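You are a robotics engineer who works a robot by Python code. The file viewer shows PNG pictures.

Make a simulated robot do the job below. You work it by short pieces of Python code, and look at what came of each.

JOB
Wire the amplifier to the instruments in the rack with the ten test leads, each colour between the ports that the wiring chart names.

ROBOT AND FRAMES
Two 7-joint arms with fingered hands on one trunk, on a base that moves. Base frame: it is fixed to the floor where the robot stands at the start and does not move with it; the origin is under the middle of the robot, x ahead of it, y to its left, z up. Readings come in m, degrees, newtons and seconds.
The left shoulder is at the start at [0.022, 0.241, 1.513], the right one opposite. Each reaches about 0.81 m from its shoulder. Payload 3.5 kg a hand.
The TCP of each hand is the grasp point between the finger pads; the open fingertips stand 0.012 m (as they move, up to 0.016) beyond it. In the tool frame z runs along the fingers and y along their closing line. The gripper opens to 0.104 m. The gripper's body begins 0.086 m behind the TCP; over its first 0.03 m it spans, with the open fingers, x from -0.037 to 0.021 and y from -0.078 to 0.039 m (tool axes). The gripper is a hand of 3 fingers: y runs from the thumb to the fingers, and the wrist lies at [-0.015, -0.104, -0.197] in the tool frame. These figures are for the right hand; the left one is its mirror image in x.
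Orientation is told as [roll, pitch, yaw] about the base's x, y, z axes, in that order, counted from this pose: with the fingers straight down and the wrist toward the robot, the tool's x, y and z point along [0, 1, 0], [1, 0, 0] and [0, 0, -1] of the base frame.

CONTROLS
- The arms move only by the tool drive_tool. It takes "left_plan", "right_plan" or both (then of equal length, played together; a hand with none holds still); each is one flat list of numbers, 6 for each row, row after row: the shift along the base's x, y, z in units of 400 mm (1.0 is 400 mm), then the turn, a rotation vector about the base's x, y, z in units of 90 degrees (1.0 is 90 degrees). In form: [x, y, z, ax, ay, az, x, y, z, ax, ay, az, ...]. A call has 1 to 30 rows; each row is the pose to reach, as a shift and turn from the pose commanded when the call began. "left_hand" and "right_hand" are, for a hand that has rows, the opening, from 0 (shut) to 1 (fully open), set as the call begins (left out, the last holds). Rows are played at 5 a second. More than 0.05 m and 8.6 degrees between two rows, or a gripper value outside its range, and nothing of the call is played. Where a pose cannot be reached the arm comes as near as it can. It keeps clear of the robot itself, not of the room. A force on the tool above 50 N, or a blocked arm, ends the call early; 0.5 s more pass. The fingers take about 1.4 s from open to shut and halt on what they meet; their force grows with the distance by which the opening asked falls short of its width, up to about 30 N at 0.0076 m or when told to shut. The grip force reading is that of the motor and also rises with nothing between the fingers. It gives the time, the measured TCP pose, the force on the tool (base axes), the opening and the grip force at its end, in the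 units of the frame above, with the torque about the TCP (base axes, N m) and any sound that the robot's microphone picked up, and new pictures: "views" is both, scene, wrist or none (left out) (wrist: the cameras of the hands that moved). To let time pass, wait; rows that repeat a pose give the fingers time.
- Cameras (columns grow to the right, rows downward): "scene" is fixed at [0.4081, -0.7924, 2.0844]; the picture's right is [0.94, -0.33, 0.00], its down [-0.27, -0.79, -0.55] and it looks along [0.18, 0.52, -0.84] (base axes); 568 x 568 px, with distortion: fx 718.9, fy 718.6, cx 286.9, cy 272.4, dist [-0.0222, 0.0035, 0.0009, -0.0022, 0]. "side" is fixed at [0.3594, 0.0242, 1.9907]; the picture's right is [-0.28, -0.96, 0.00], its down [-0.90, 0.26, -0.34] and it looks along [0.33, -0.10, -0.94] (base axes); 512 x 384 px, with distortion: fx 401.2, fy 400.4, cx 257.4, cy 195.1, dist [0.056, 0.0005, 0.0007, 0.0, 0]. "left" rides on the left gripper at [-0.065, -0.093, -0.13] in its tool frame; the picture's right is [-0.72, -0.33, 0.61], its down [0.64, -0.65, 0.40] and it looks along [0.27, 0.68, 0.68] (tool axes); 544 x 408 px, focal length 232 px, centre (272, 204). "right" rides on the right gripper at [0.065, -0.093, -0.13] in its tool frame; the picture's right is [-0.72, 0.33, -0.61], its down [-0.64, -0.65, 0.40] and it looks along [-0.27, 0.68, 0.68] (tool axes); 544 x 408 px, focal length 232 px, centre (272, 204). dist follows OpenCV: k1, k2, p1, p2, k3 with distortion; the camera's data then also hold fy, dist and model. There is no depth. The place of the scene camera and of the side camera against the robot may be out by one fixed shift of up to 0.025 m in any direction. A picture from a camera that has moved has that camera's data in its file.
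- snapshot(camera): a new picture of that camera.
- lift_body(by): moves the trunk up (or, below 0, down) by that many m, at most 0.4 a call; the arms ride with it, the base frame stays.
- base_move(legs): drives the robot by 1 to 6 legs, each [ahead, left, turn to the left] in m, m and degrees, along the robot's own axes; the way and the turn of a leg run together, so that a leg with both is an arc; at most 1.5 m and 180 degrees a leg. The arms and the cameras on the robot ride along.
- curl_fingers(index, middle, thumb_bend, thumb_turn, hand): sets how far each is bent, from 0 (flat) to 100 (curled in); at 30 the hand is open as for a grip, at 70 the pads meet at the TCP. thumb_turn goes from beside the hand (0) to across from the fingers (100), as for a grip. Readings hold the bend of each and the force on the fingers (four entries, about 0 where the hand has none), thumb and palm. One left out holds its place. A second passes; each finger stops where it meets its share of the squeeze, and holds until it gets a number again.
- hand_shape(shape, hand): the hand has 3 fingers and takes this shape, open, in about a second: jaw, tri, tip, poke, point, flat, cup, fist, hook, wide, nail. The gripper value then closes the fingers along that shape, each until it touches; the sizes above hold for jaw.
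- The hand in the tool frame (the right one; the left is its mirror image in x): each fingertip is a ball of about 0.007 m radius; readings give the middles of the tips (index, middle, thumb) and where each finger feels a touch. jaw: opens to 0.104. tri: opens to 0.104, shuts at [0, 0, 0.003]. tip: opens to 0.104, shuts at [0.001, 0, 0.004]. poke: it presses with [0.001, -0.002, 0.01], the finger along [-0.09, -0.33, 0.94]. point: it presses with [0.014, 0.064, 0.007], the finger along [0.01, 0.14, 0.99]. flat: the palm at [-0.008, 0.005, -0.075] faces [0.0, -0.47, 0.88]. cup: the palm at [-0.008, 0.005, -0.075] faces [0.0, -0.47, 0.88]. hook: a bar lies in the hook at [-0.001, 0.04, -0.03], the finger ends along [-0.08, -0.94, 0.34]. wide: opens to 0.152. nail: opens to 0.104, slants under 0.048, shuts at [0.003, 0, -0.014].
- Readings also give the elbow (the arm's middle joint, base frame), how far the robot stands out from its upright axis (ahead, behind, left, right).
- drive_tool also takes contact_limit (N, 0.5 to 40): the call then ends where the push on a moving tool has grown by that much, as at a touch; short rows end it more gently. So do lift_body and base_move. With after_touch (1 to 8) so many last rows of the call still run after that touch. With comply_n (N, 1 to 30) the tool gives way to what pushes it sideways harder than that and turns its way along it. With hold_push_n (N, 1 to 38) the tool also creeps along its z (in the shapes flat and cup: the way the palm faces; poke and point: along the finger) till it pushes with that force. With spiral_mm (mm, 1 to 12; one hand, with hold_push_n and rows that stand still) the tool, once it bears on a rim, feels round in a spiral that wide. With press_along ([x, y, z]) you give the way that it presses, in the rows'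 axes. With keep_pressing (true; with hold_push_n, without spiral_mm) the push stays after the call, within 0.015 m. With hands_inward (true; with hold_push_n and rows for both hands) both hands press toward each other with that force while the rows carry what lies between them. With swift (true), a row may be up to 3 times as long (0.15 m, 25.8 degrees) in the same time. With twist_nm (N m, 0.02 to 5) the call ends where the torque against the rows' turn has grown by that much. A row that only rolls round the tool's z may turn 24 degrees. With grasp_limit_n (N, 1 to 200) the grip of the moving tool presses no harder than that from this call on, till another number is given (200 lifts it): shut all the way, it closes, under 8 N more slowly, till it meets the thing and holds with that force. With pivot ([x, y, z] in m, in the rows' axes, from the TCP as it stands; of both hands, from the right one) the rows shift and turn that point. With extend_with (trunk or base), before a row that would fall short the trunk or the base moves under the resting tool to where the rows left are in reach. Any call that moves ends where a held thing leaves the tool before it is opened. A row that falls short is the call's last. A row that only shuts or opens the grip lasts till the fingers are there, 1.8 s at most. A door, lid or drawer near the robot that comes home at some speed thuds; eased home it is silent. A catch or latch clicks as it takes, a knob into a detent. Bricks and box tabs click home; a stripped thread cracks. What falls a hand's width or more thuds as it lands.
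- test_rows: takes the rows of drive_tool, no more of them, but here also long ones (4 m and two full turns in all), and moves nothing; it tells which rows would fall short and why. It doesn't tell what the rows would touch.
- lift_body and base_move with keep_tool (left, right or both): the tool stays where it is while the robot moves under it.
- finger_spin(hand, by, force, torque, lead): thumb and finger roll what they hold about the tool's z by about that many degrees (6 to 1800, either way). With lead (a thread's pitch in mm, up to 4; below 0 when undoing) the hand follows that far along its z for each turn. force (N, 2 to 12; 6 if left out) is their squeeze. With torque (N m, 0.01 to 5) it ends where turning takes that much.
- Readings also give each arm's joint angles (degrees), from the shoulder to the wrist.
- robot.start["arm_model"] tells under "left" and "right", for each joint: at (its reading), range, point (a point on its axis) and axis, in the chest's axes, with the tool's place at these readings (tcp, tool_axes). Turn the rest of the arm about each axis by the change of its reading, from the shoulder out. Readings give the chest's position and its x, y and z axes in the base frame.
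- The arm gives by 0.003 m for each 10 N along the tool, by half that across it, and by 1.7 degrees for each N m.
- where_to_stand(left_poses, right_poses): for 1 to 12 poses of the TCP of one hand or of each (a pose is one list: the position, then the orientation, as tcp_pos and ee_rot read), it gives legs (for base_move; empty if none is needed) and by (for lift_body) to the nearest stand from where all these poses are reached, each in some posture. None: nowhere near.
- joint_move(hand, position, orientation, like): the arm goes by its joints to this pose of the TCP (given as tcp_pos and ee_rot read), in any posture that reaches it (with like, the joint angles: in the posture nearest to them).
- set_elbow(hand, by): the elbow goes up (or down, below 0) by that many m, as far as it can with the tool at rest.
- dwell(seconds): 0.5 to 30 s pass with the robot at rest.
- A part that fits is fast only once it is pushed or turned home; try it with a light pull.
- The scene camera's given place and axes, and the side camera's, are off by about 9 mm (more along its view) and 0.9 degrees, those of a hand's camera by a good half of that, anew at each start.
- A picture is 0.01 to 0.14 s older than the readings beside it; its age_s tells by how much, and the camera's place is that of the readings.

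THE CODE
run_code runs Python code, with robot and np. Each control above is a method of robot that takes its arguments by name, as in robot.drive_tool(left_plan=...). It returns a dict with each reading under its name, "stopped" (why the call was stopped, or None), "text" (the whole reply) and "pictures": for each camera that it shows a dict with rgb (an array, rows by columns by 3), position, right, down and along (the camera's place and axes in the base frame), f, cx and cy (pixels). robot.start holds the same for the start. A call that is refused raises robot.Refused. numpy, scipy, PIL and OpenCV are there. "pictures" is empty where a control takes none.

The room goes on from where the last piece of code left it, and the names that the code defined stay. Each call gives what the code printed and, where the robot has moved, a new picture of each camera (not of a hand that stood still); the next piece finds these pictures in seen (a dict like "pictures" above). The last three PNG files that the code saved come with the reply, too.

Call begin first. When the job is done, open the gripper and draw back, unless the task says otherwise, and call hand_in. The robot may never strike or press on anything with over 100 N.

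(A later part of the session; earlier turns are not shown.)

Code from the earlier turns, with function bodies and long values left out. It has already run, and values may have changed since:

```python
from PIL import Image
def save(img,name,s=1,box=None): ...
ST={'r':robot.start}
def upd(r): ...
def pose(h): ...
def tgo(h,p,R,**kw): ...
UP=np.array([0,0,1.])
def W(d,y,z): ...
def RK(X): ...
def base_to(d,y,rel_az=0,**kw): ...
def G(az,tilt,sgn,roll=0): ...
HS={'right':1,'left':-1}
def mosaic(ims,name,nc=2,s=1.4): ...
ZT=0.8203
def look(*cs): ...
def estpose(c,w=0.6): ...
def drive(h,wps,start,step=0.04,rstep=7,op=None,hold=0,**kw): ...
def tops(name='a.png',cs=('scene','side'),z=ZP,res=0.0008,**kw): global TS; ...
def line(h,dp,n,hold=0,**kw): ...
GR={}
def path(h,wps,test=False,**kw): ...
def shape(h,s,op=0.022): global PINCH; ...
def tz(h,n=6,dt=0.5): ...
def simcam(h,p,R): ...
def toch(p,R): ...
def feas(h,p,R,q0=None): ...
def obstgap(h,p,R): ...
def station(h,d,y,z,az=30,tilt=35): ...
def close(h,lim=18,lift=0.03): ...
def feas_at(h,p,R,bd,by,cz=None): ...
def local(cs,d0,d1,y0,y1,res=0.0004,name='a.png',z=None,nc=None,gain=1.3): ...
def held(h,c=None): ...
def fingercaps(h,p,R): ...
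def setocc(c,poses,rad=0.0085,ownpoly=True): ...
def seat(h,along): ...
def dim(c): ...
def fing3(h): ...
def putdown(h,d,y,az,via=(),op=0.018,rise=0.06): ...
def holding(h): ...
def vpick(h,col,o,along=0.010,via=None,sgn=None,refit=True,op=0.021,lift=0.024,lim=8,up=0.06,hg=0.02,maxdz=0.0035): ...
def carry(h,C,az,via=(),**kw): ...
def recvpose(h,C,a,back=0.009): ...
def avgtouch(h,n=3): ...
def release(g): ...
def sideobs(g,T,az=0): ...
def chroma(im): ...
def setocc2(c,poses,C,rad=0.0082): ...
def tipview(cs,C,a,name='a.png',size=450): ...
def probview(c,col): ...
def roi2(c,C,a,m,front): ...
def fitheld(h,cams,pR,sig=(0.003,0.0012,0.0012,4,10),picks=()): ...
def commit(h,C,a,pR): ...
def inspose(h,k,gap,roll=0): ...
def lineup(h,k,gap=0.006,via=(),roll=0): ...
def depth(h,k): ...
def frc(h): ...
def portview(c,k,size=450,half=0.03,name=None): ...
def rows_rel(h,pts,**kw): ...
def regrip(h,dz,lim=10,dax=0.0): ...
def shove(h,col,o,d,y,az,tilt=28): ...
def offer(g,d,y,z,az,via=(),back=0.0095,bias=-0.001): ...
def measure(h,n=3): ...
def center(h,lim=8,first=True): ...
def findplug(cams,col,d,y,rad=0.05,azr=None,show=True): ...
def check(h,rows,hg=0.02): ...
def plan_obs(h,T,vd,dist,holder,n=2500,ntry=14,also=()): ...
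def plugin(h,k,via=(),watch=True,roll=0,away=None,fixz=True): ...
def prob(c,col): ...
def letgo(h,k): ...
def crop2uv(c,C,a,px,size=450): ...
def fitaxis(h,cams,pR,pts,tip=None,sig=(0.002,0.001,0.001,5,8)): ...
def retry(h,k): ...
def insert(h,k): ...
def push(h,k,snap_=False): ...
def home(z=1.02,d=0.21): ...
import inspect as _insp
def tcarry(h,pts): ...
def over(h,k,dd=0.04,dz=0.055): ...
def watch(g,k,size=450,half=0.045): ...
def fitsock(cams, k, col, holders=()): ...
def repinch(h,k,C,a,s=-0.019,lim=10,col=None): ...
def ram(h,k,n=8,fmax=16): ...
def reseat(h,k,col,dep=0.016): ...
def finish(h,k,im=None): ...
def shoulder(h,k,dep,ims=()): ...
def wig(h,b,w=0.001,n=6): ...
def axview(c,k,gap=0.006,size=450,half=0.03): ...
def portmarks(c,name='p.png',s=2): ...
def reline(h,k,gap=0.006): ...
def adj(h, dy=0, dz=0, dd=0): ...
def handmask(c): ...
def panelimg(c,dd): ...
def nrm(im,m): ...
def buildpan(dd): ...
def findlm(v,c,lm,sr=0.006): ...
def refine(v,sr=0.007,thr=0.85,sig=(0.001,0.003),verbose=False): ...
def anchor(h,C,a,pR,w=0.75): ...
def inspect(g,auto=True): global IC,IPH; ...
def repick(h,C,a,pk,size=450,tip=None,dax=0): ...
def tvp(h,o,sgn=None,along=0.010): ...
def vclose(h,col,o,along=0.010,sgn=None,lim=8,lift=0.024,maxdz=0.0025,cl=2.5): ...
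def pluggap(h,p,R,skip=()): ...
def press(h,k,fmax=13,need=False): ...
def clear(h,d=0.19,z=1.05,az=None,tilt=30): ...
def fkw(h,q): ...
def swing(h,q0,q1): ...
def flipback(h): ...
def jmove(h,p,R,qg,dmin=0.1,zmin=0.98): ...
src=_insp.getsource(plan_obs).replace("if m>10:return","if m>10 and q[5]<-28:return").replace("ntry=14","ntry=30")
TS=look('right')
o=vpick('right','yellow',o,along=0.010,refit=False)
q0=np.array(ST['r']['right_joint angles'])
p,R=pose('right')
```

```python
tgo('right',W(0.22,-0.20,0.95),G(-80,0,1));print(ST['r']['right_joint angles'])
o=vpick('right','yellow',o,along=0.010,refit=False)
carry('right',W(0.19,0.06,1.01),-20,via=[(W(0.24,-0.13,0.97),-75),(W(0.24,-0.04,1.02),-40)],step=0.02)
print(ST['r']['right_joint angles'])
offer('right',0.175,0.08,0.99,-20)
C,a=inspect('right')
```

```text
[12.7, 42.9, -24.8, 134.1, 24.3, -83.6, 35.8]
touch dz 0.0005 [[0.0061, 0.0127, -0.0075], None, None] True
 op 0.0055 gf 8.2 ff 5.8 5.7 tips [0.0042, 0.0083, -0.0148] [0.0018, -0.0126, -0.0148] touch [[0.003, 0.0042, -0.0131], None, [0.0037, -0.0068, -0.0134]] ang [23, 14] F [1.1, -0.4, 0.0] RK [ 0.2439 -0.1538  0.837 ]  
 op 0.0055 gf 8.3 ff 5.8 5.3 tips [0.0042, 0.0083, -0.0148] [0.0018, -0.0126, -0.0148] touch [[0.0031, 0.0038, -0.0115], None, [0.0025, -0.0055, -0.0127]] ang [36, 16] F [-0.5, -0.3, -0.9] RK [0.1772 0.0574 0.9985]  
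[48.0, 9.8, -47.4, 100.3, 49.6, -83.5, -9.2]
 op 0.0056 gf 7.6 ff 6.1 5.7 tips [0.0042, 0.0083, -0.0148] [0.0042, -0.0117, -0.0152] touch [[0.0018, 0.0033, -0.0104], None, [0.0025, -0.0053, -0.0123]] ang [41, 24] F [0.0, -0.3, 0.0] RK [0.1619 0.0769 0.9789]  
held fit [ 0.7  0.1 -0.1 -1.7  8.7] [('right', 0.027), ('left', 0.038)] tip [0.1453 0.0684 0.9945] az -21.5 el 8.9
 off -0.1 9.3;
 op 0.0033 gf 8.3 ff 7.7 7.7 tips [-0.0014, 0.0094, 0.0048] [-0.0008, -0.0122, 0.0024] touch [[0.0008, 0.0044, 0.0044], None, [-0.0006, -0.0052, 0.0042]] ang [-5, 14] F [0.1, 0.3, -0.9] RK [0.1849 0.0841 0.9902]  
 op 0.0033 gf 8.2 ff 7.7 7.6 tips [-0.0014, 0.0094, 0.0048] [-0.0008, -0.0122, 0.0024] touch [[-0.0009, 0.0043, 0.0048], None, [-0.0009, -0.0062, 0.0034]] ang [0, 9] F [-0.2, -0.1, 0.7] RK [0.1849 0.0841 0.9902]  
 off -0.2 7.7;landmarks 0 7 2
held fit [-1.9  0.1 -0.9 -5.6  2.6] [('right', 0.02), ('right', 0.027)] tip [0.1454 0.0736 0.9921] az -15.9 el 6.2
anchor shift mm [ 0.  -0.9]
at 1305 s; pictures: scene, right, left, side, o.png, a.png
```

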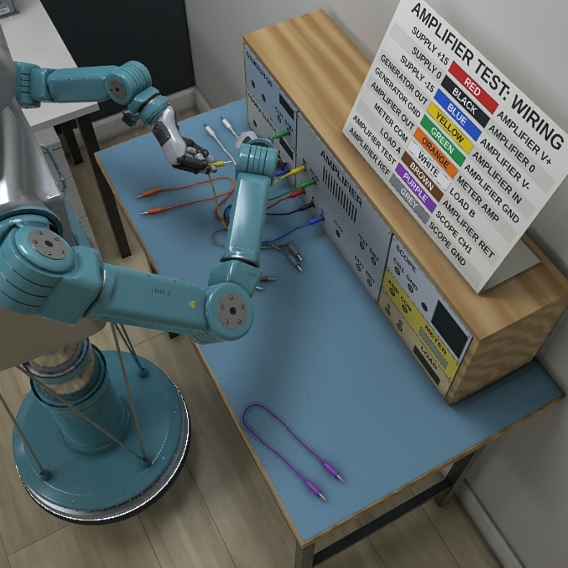

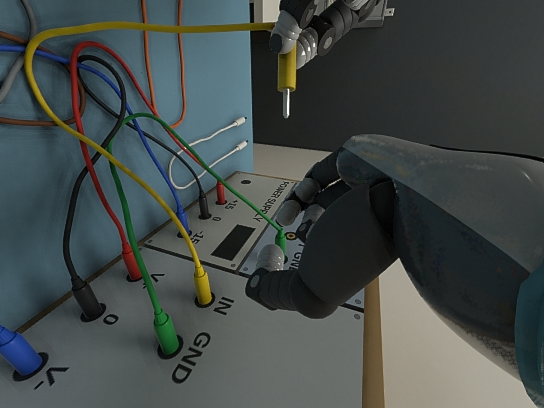

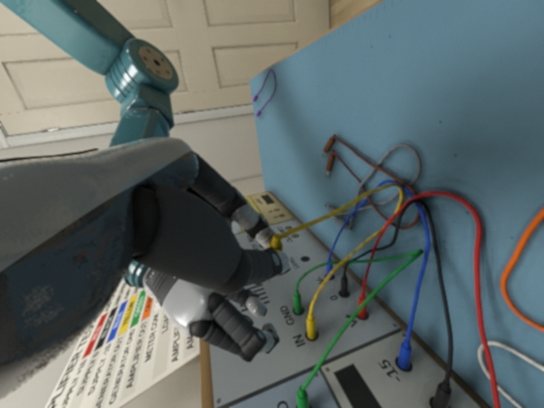

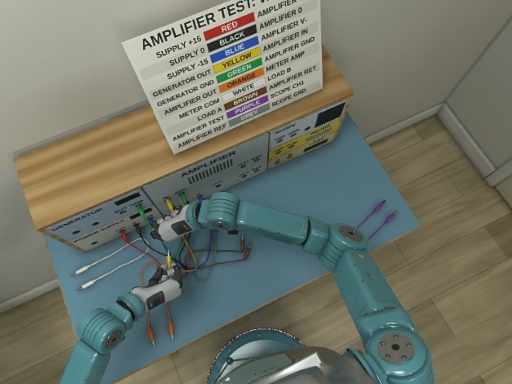

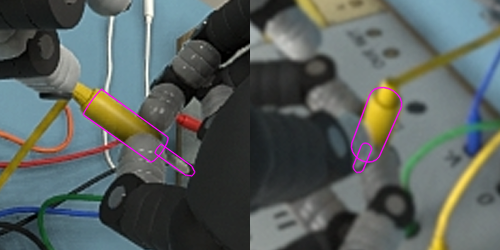

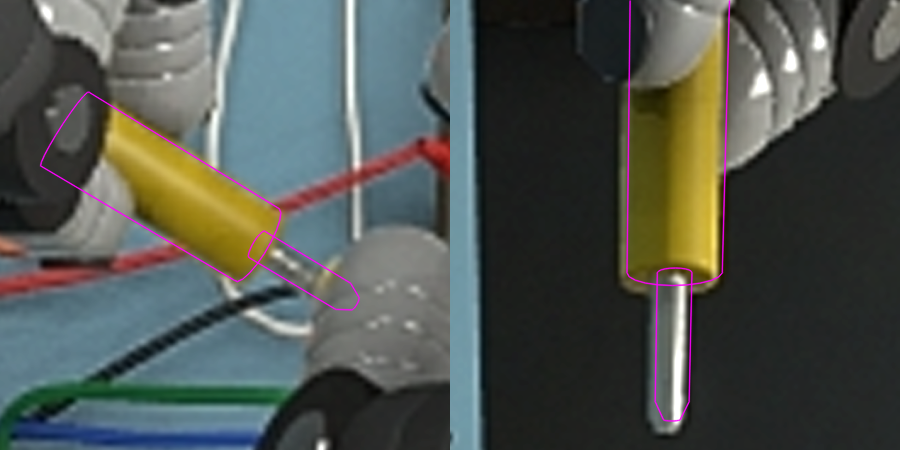

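```python
GR['left']['C']=GR['left']['C']+GR['left']['a']*0.001
plugin('left','GO',via=over('left','GO',0.05,0.01))
print(ST['r']['right_joint angles'],ST['r']['left_joint angles'])
```

```text
corr [-0.0011 -0.0004 -0.0003]
 op 0.0017 gf 7.9 ff 7.5 7.6 tips [-0.0007, 0.0088, 0.0054] [-0.0015, -0.0108, 0.0026] touch [[-0.0009, 0.0043, 0.0046], None, [-0.0014, -0.0068, 0.0033]] ang [-10, 10] F [-0.2, 0.7, -0.4] RK [0.0471 0.1394 0.9881]  
tip - port [ 0.0059 -0.0001  0.0003]
held fit [-1.4 -0.1  0.8 -0.3 -0.5] [('right', 0.036)] tip [0.0072 0.1405 0.9834] az 0.0 el 0.5
first touch [-0.0047 -0.001   0.0008] [ 0.7 -0.9 -0.6] 
nudge [-0.0073 -0.0011  0.001 ] [ 3.3  0.3 -0.4] [-28, 7] 
 op 0.0 gf 10.2 ff 0.0 0.1 tips [-0.0028, 0.0054, 0.005] [-0.0014, -0.0087, 0.0034] touch None ang None F [-0.57, -0.48, 0.22] RK [0.0474 0.1415 0.9872]  
  press [-0.0092  0.0008 -0.0014] [ 3.7 -0.2  0.3] 0.1 0.6 
  press [-0.01   -0.0006 -0.0002] [8.  1.5 1.6] 0.0 0.0 
  press [-0.0115  0.0006  0.001 ] [10.9  1.3  1.7] 0.1 0.0 
  press [-0.013   0.0005  0.0012] [12.7  1.8  1.9] 0.1 0.0 
  press [-0.0143  0.002   0.0028] [14.7  0.7  2.5] 0.0 0.0 
  press [-0.0174  0.0011  0.0011] [13.8  2.1  2.7] 0.0 0.1 snap
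SNAP
[45.4, 22.0, -49.2, 102.3, 28.6, -47.4, -54.9] [34.5, 32.6, -30.4, 116.1, 47.8, -60.7, -61.6]
at 1336 s; pictures: scene, right, left, side, b.png
```

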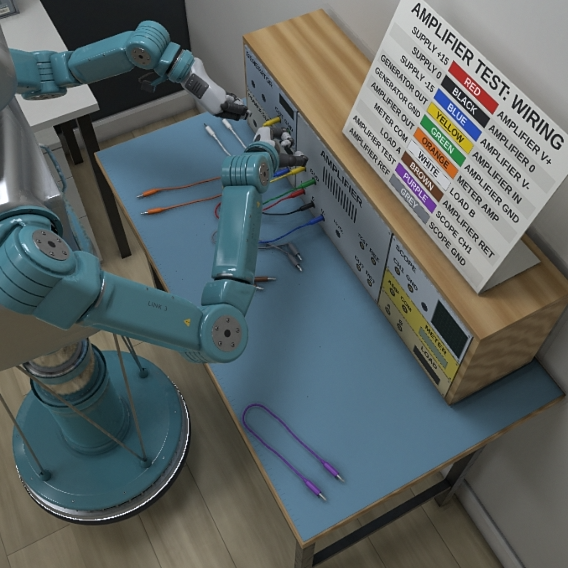

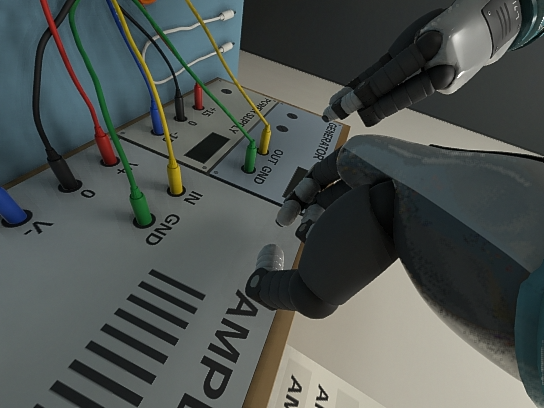

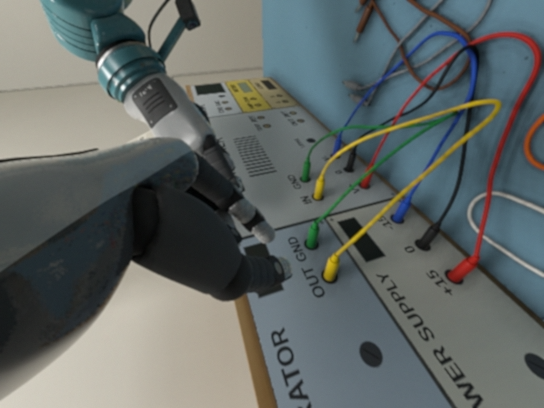

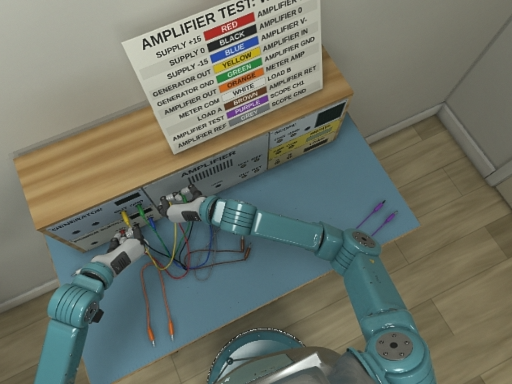

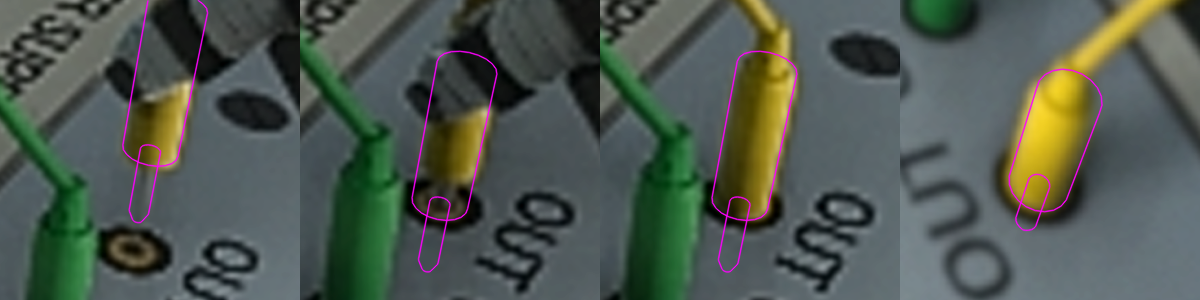

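```python
clear('left');clear('right',d=0.2,z=1.05)
tgo('right',W(0.13,-0.16,0.97),G(-30,0,1));print(ST['r']['right_joint angles'])
c=look('right')[0]
local([c],0.03,0.28,0.14,-0.2,res=0.0003,z=ZT+0.004,gain=1.6,name='p.png')
tops()
```

```text
[43.4, 40.9, -38.9, 100.4, 69.4, -71.8, -23.0]
at 1341 s; pictures: scene, right, left, side, p.png, a.png
```

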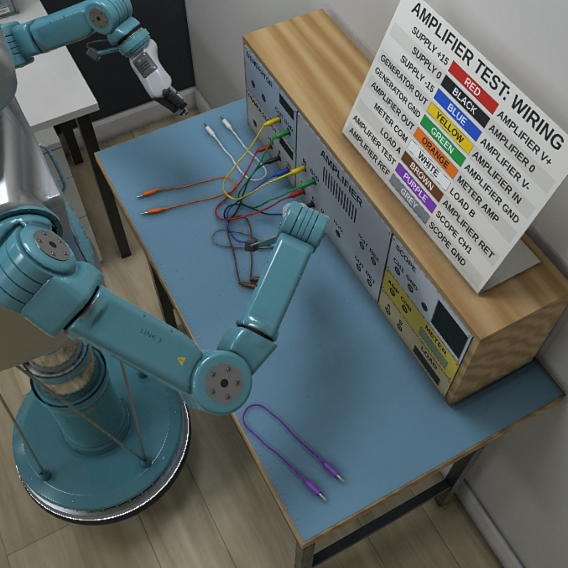

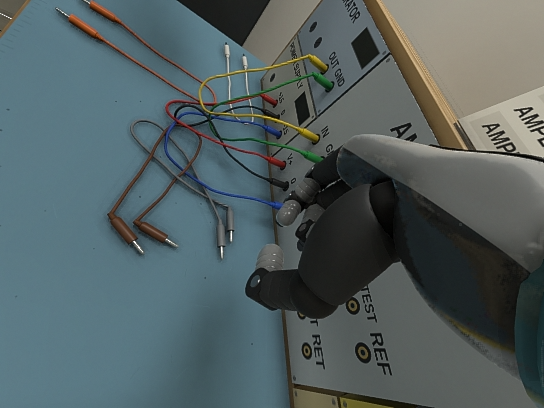

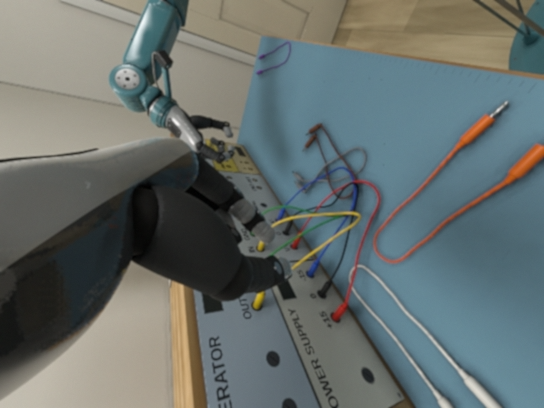

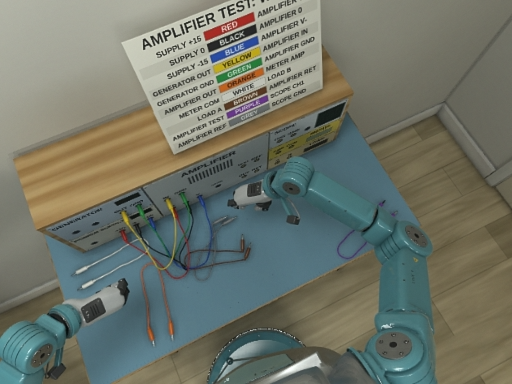

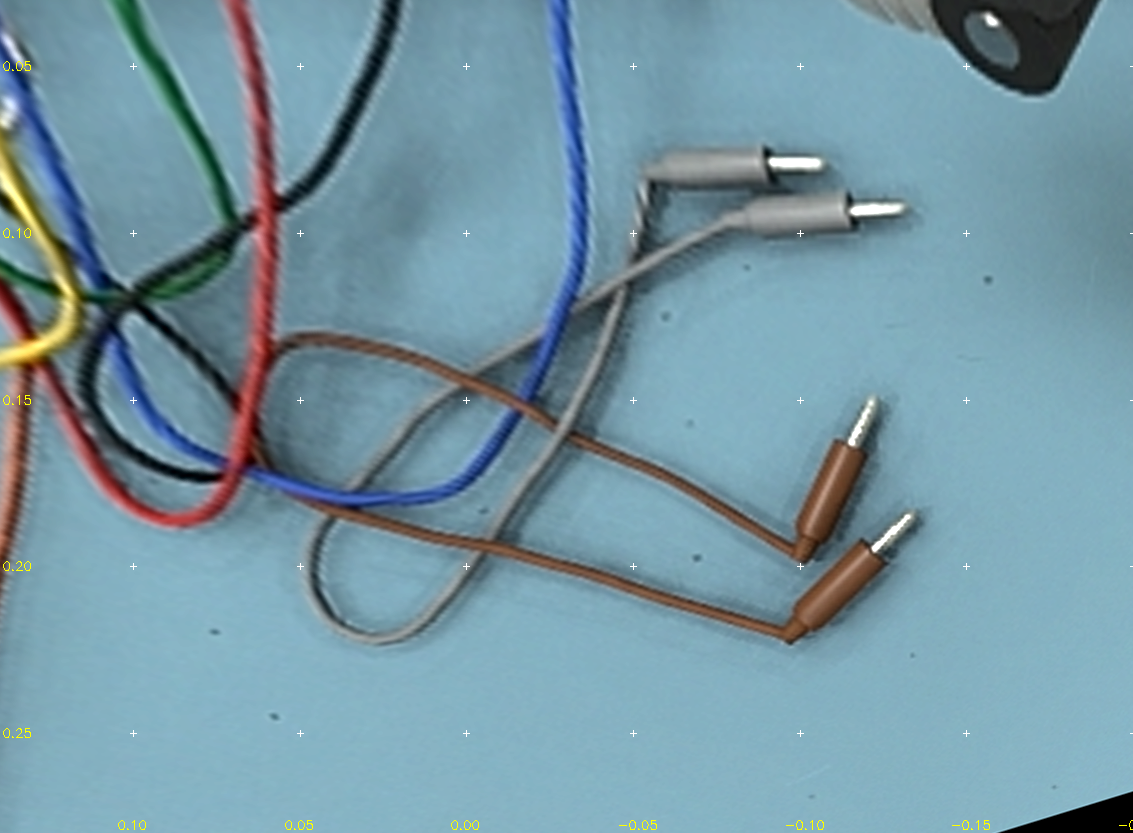

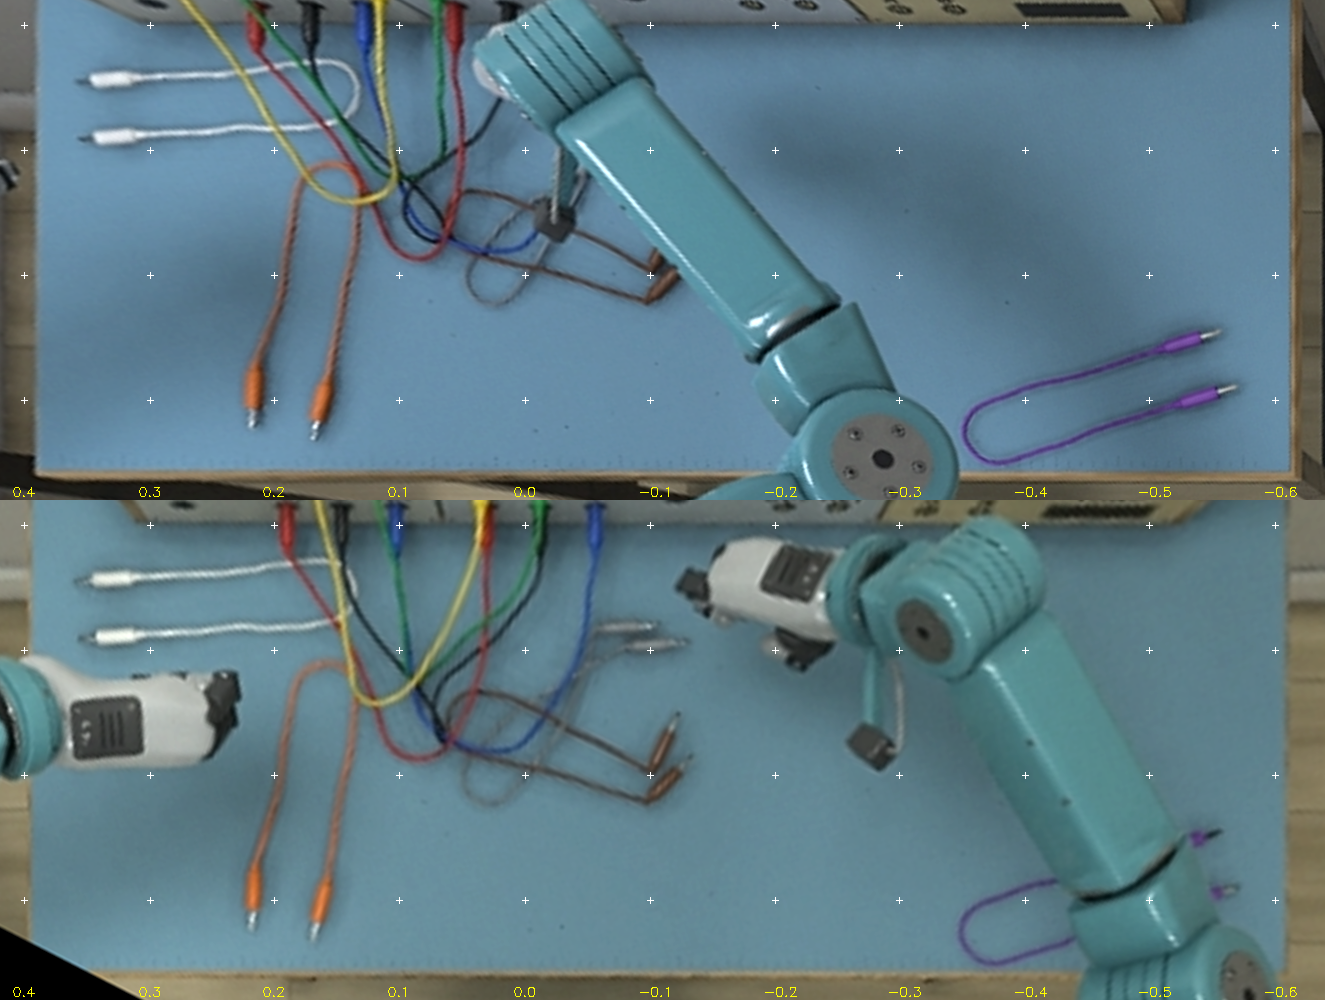

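```python
def nudge(h,pts,az=0,hz=0.002,lim=4):
    # sweep the poke fingertip along table points (d,y)
    if ST['r'][h+'_shape']!='poke':upd(robot.hand_shape(shape='poke',hand=h))
    R=G(az,0,HS[h]);tip=np.array([0.001*HS[h],0.0003,0.0034]);P=[W(d,y,ZT+0.007+hz)-R@tip for d,y in pts]
    t=path(h,[(P[0]+UP*0.04,R)]+[(p,R) for p in P],test=True)['text']
    if not t.startswith('every row'):raise RuntimeError(t)
    path(h,[(P[0]+UP*0.04,R)]);c=look(h)[0]
    r=drive(h,[(P[0]+UP*0.012,R),(P[0],R)],estpose(c),step=0.01,contact_limit=2.5);print(RK(pose(h)[0]),r['stopped'])
    r=drive(h,[(p,R) for p in P[1:]],(P[0],R),step=0.008,contact_limit=lim);print(RK(pose(h)[0]),r['stopped'])
    line(h,UP*0.07,3)
nudge('right',[(0.177,-0.130),(0.232,-0.124)],az=-40)
tgo('right',W(0.17,-0.17,0.96),G(-50,0,1));shape('right','nail')
c=look('right')[0]
local([c],0.03,0.30,0.14,-0.2,res=0.0004,z=ZT+0.004,gain=1.6,name='p.png')
```

```text
[ 0.1767 -0.1307  0.8335] None
[ 0.2306 -0.1266  0.8336] None
at 1355 s; pictures: scene, right, side, p.png
```

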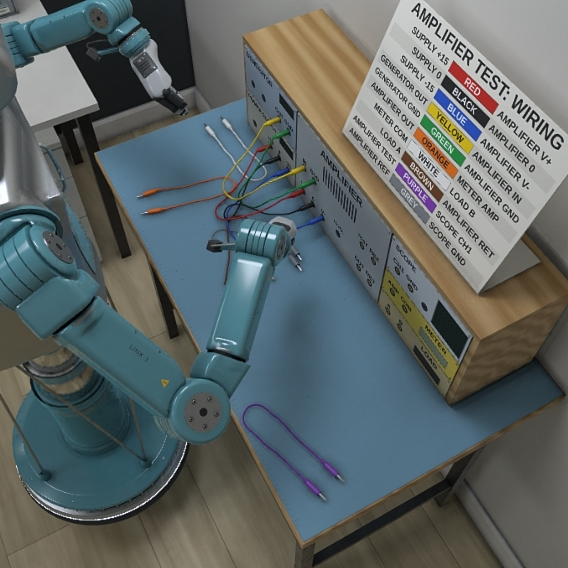

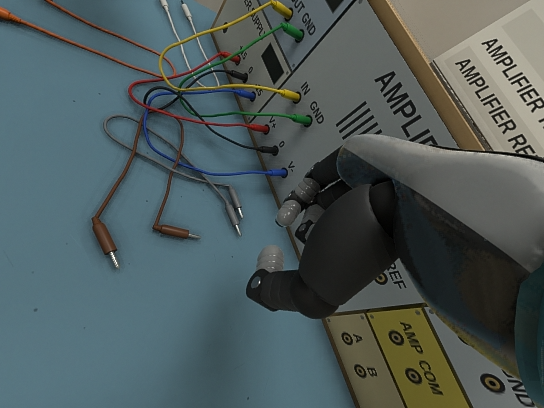

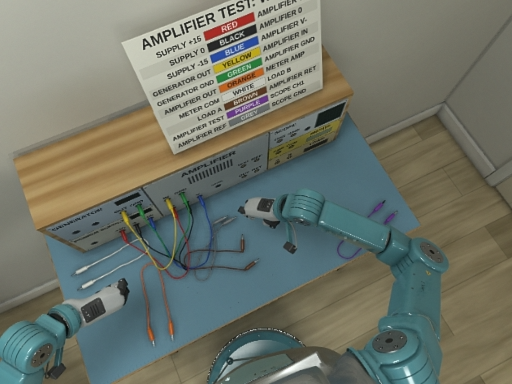

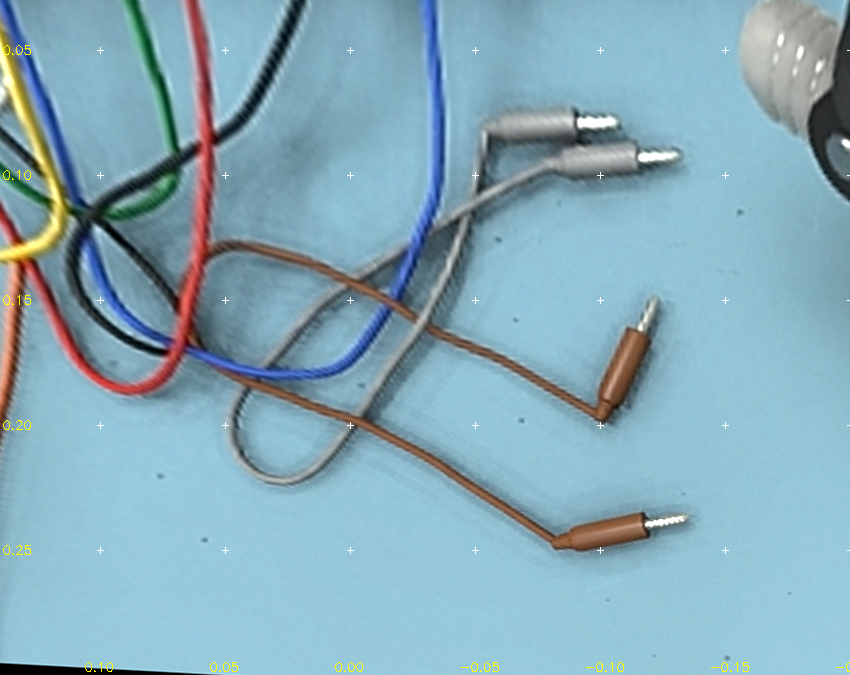

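```python
home();base_to(0.62,-0.17)
tgo('right',W(0.21,-0.16,0.95),G(-70,0,1));print(ST['r']['right_joint angles'])
TS=look('right')
o=findplug(TS[:1],'brown',0.243,-0.104,rad=0.015)
o=vpick('right','brown',o,along=0.010,refit=False)
carry('right',W(0.25,-0.24,0.86),-95,step=0.015)
TS=look('left','side');local(TS,0.02,0.32,0.16,-0.3,res=0.0007)
```

```text
base [ 0.6184 -0.1709  0.    ] 0.19017547682547864 None
[32.3, 8.0, -53.2, 114.9, 5.8, -95.0, 38.3]
brown 0.70 d 0.2430 y -0.1040 z 0.8252 az -79.2 el 1.0 [('right', 0.85)]
touch dz 0.0005 [[0.0058, 0.0125, -0.0071], None, None] True
 op 0.0052 gf 7.6 ff 5.6 5.7 tips [0.0043, 0.0086, -0.014] [0.0033, -0.0119, -0.0167] touch [[0.0042, 0.0043, -0.013], None, [0.0033, -0.0057, -0.0144]] ang [13, 20] F [1.1, 0.0, 0.1] RK [ 0.2388 -0.1153  0.8351]  
 op 0.005 gf 8.3 ff 6.4 6.3 tips [0.0043, 0.0086, -0.014] [0.0033, -0.0119, -0.0167] touch [[0.0034, 0.0028, -0.0121], None, [0.0033, -0.0067, -0.0134]] ang [18, 32] F [0.4, 1.1, 0.0] RK [ 0.2501 -0.2549  0.85  ]
at 1374 s; pictures: scene, right, left, side, f.png, a.png
```

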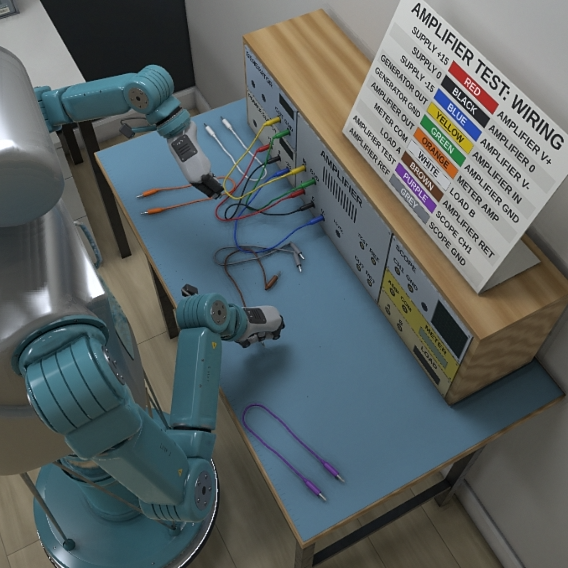

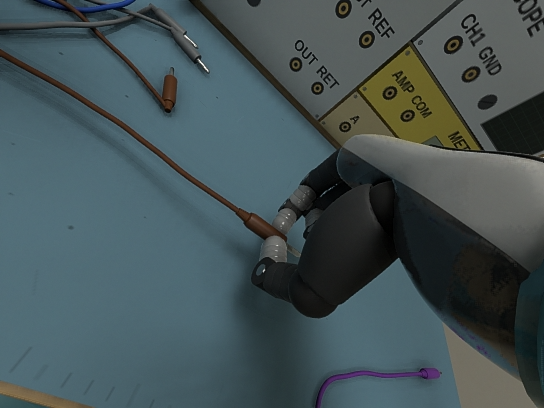

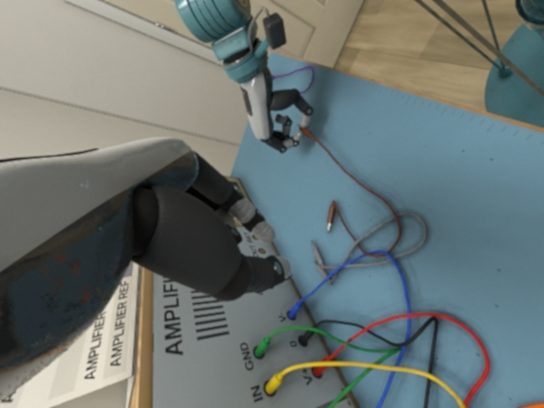

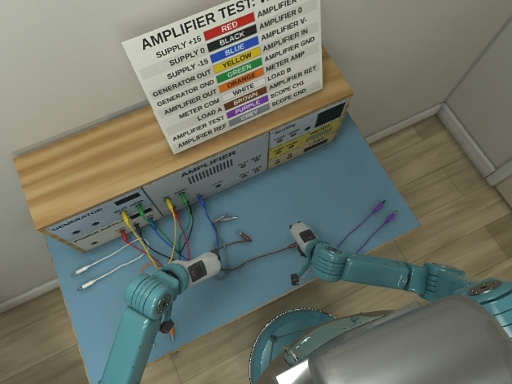

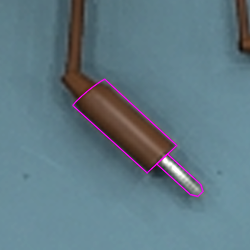

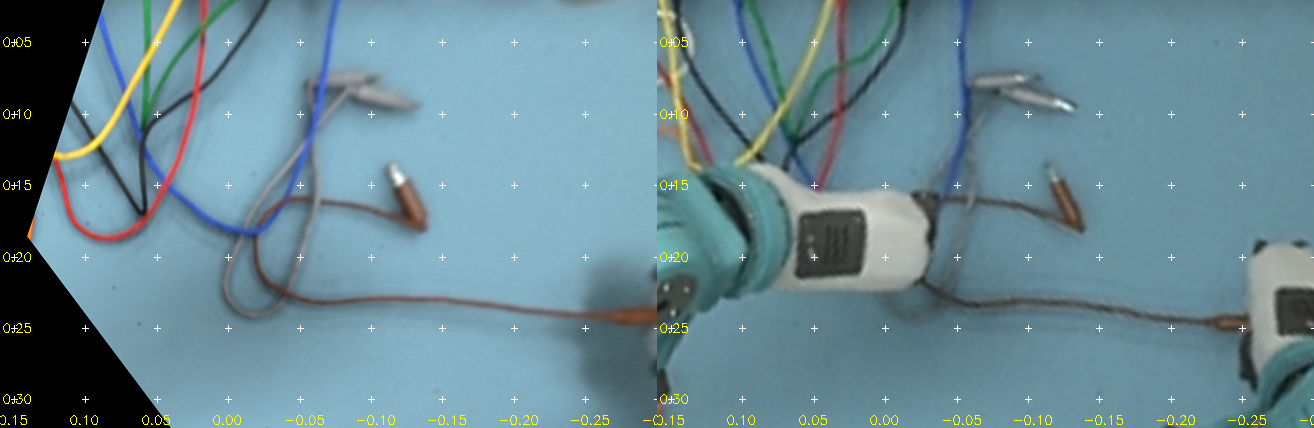

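```python
ims=[]
def lv(c,d0,d1,y0,y1,res):
    local([c],d0,d1,y0,y1,res=res,name='t.png');return np.array(Image.open('t.png'))
for y in(-0.30,-0.35,-0.40):
    carry('right',W(0.24,y,0.86),-95,step=0.012,contact_limit=3)
    ims.append(lv(look('left')[0],0.02,0.30,0.1,-0.3,0.0008))
mosaic(ims,'a.png',3,1)
```

```text
op 0.005 gf 7.8 ff 7.0 7.0 tips [0.0043, 0.0086, -0.014] [0.0031, -0.0123, -0.0146] touch [[0.0022, 0.0023, -0.0116], None, [0.0031, -0.007, -0.0144]] ang [21, 2] F [0.0, 0.3, 1.0] RK [ 0.2388 -0.3117  0.8499]  
 op 0.0051 gf 8.2 ff 7.6 7.0 tips [0.0043, 0.0086, -0.014] [0.004, -0.0123, -0.015] touch [[0.0031, 0.003, -0.0119], None, [0.0034, -0.0073, -0.014]] ang [21, 11] F [0.3, 2.6, -0.2] RK [ 0.2414 -0.3627  0.8508]  
 op 0.0051 gf 7.9 ff 8.1 7.2 tips [0.0043, 0.0086, -0.014] [0.0029, -0.0112, -0.0154] touch [[0.0019, 0.0026, -0.0112], None, [0.0027, -0.0071, -0.0137]] ang [25, 23] F [0.2, 1.1, -0.1] RK [ 0.2387 -0.412   0.8504]
at 1384 s; pictures: scene, right, side, t.png, a.png
```

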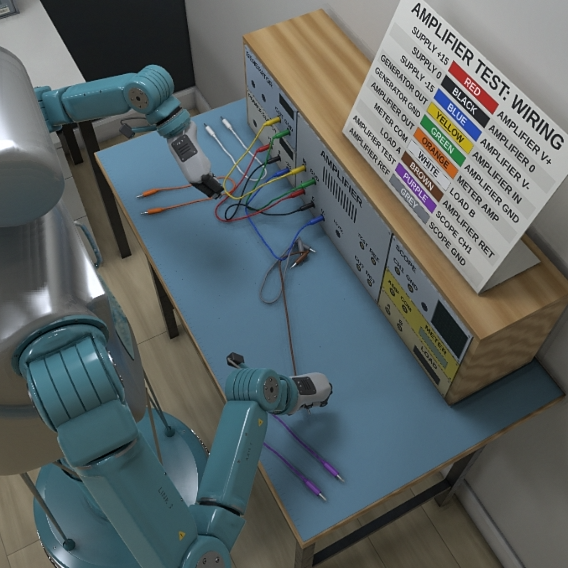

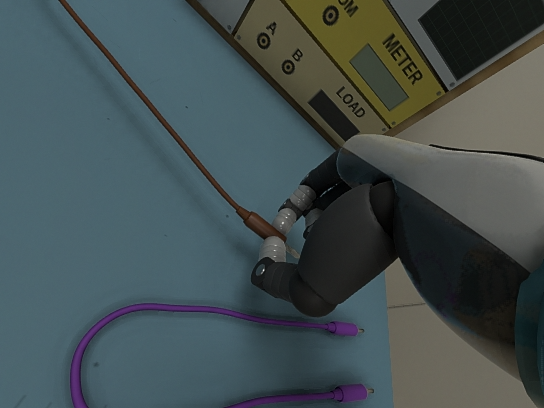

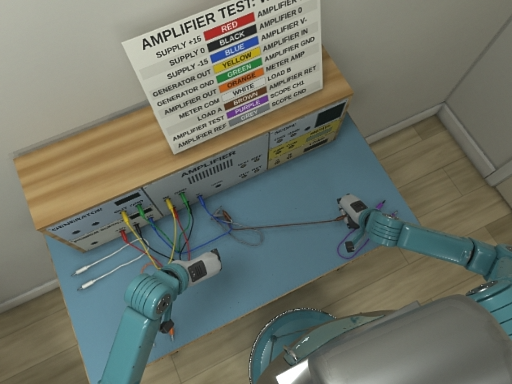

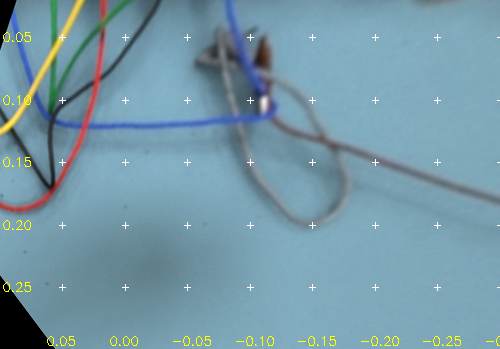

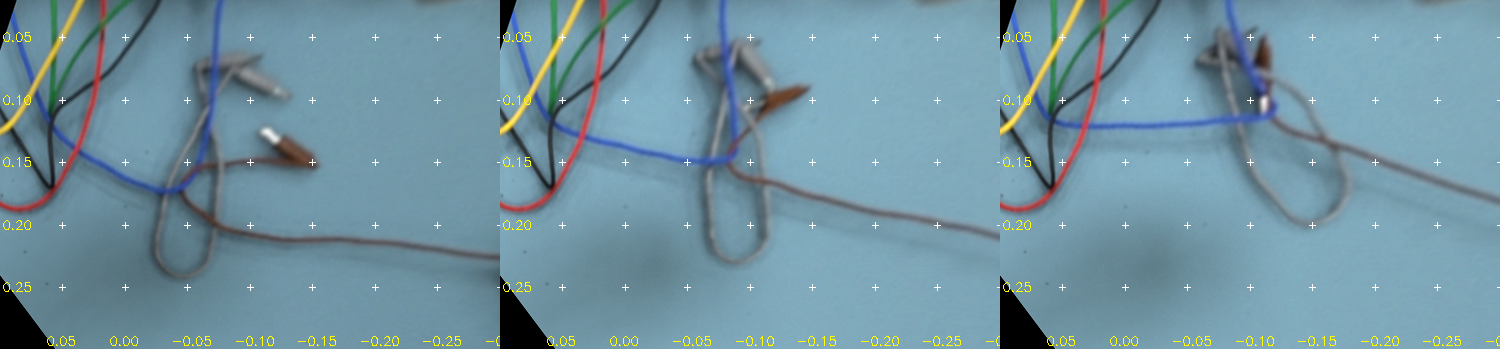

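```python
tgo('left',W(0.13,-0.10,0.97),G(20,5,-1))
c=look('left')[0];save(c['rgb'],'p.png',2.5,box=(230,40,544,340))
local([c],0.0,0.25,0.08,-0.25,res=0.0004,z=ZT+0.008,gain=1.4)
print(upd(robot.dwell(seconds=1.5))['right_mean force'])
```

```text
[0.11, 0.75, -0.23]
at 1388 s; pictures: scene, left, side, p.png, a.png
```

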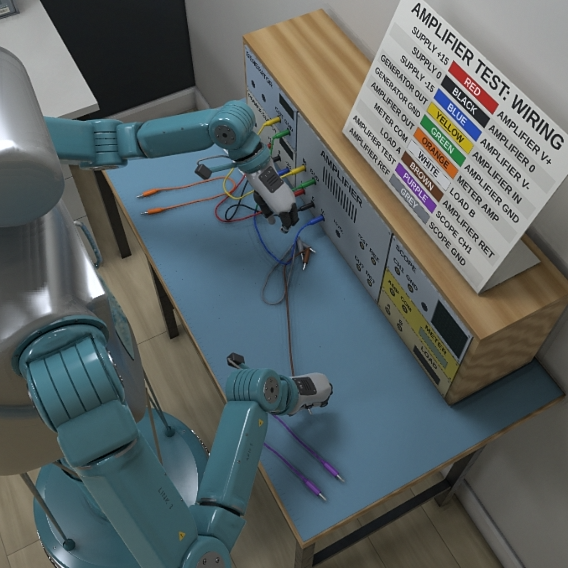

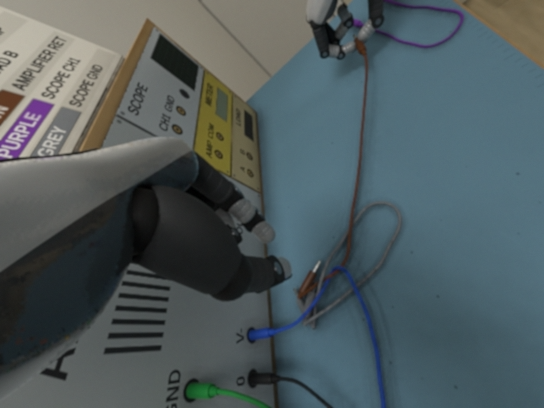

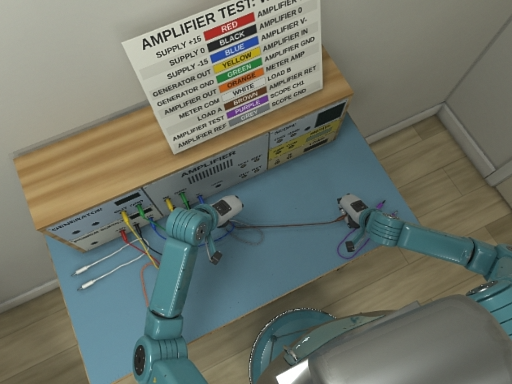

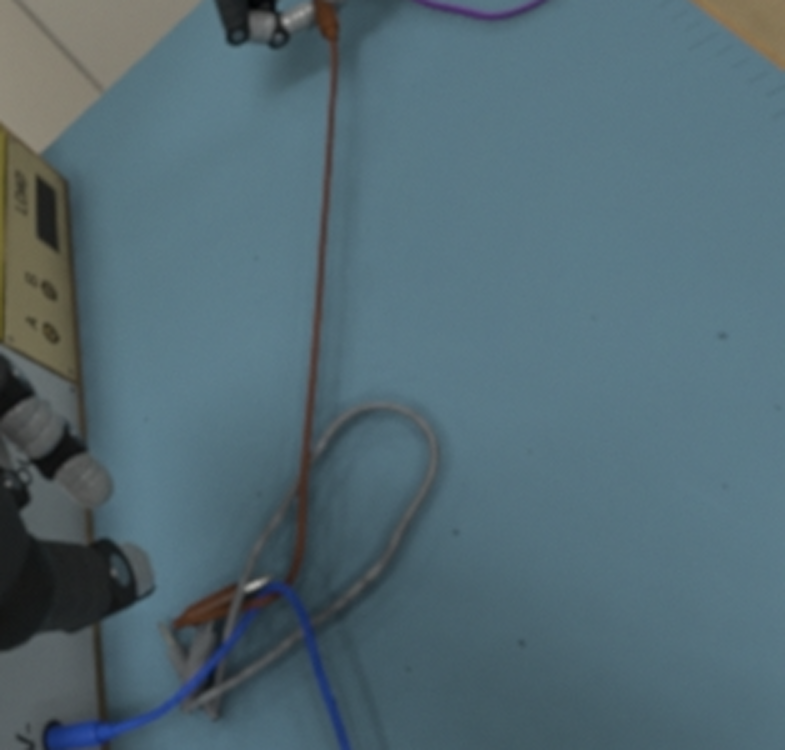

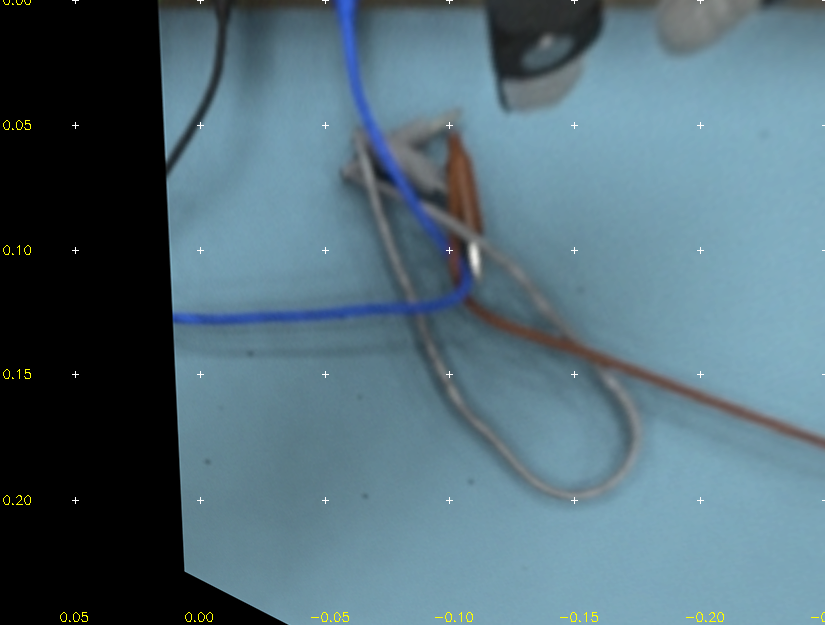

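```python
ims=[]
for y in(-0.44,-0.48,-0.52):
    carry('right',W(0.225,y,0.86),-95,step=0.01,contact_limit=3)
    ims.append(lv(look('left')[0],0.0,0.26,0.02,-0.26,0.0006))
mosaic(ims,'a.png',3,1)
```

```text
op 0.0044 gf 7.6 ff 6.3 6.3 tips [0.0038, 0.0084, -0.013] [0.002, -0.0118, -0.015] touch [[0.0016, 0.0033, -0.0104], None, [0.0015, -0.0058, -0.0127]] ang [27, 21] F [-0.1, 1.5, -0.6] RK [ 0.2242 -0.453   0.8491]  
 op 0.0044 gf 8.3 ff 6.3 6.3 tips [0.0038, 0.0084, -0.013] [0.002, -0.0118, -0.015] touch [[0.0024, 0.0033, -0.0101], None, [0.0023, -0.0066, -0.0133]] ang [30, 18] F [-1.0, 0.2, -0.2] RK [ 0.2246 -0.4924  0.8495]  
 op 0.0044 gf 7.8 ff 6.3 6.6 tips [0.0038, 0.0084, -0.013] [0.0028, -0.0114, -0.015] touch [[0.0019, 0.0033, -0.0106], None, [0.0012, -0.0066, -0.0127]] ang [25, 26] F [-0.6, -0.5, -0.2] RK [ 0.2273 -0.5341  0.8501]
at 1395 s; pictures: scene, right, side, t.png, a.png
```

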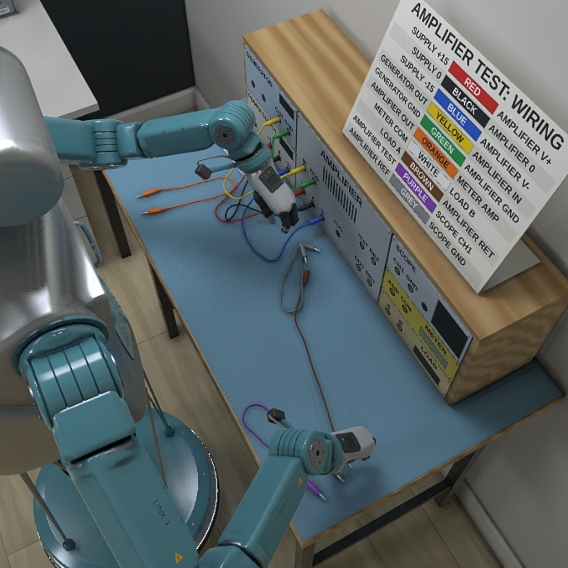

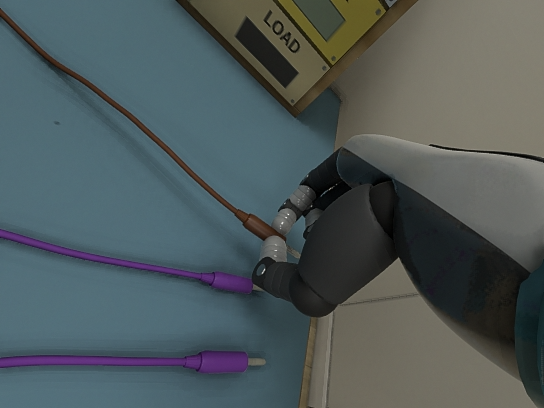

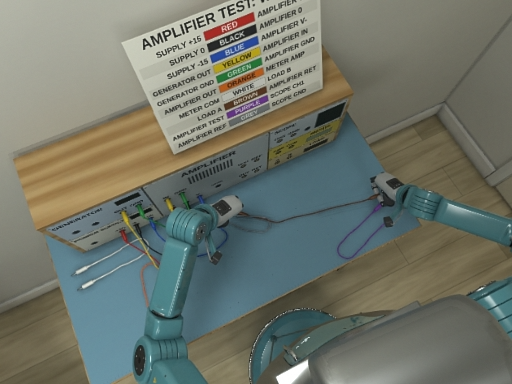

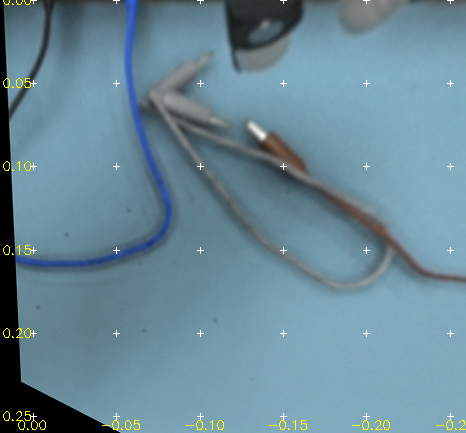

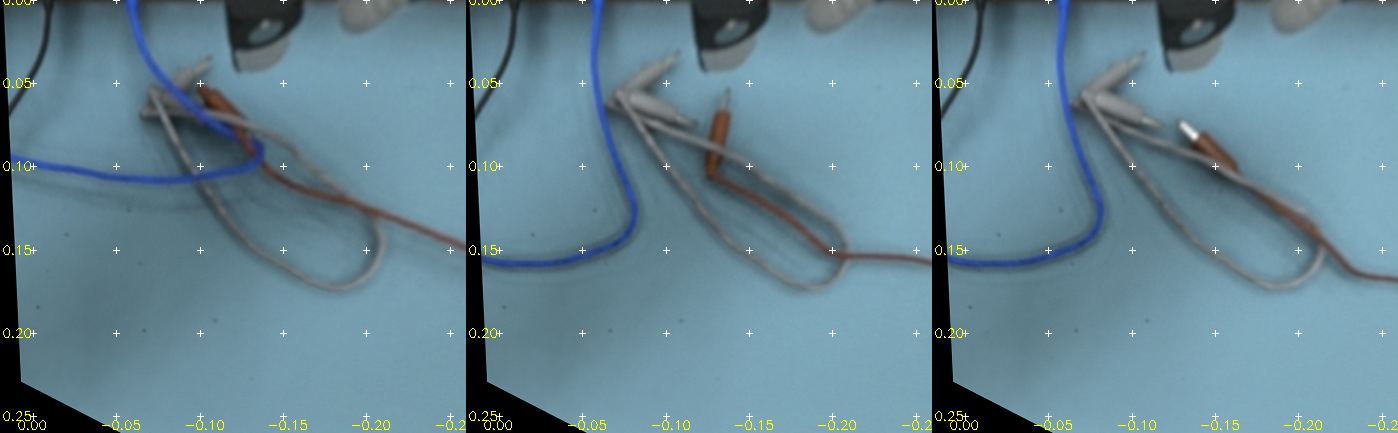

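```python
ims=[]
for P in(W(0.22,-0.53,1.0),W(0.22,-0.54,1.1)):
    carry('right',P,-90,step=0.012,contact_limit=3)
    ims.append(lv(look('left')[0],0.0,0.26,-0.02,-0.34,0.0006))
mosaic(ims,'a.png',2,1)
```

```text
op 0.0043 gf 7.9 ff 5.8 5.8 tips [0.0039, 0.0085, -0.0142] [0.0028, -0.0114, -0.015] touch [[0.0024, 0.0028, -0.0094], None, [0.0031, -0.0056, -0.013]] ang [40, 19] F [-0.3, 0.3, -0.6] RK [ 0.2173 -0.5411  0.99  ]  
 op 0.0047 gf 7.5 ff 6.5 6.9 tips [0.0039, 0.0085, -0.0142] [0.0028, -0.0114, -0.015] touch [[0.0013, 0.002, -0.0104], None, [0.0015, -0.0073, -0.0125]] ang [30, 31] F [0.1, 0.2, 1.3] RK [ 0.2191 -0.5538  1.0896]
at 1406 s; pictures: scene, right, side, t.png, a.png
```

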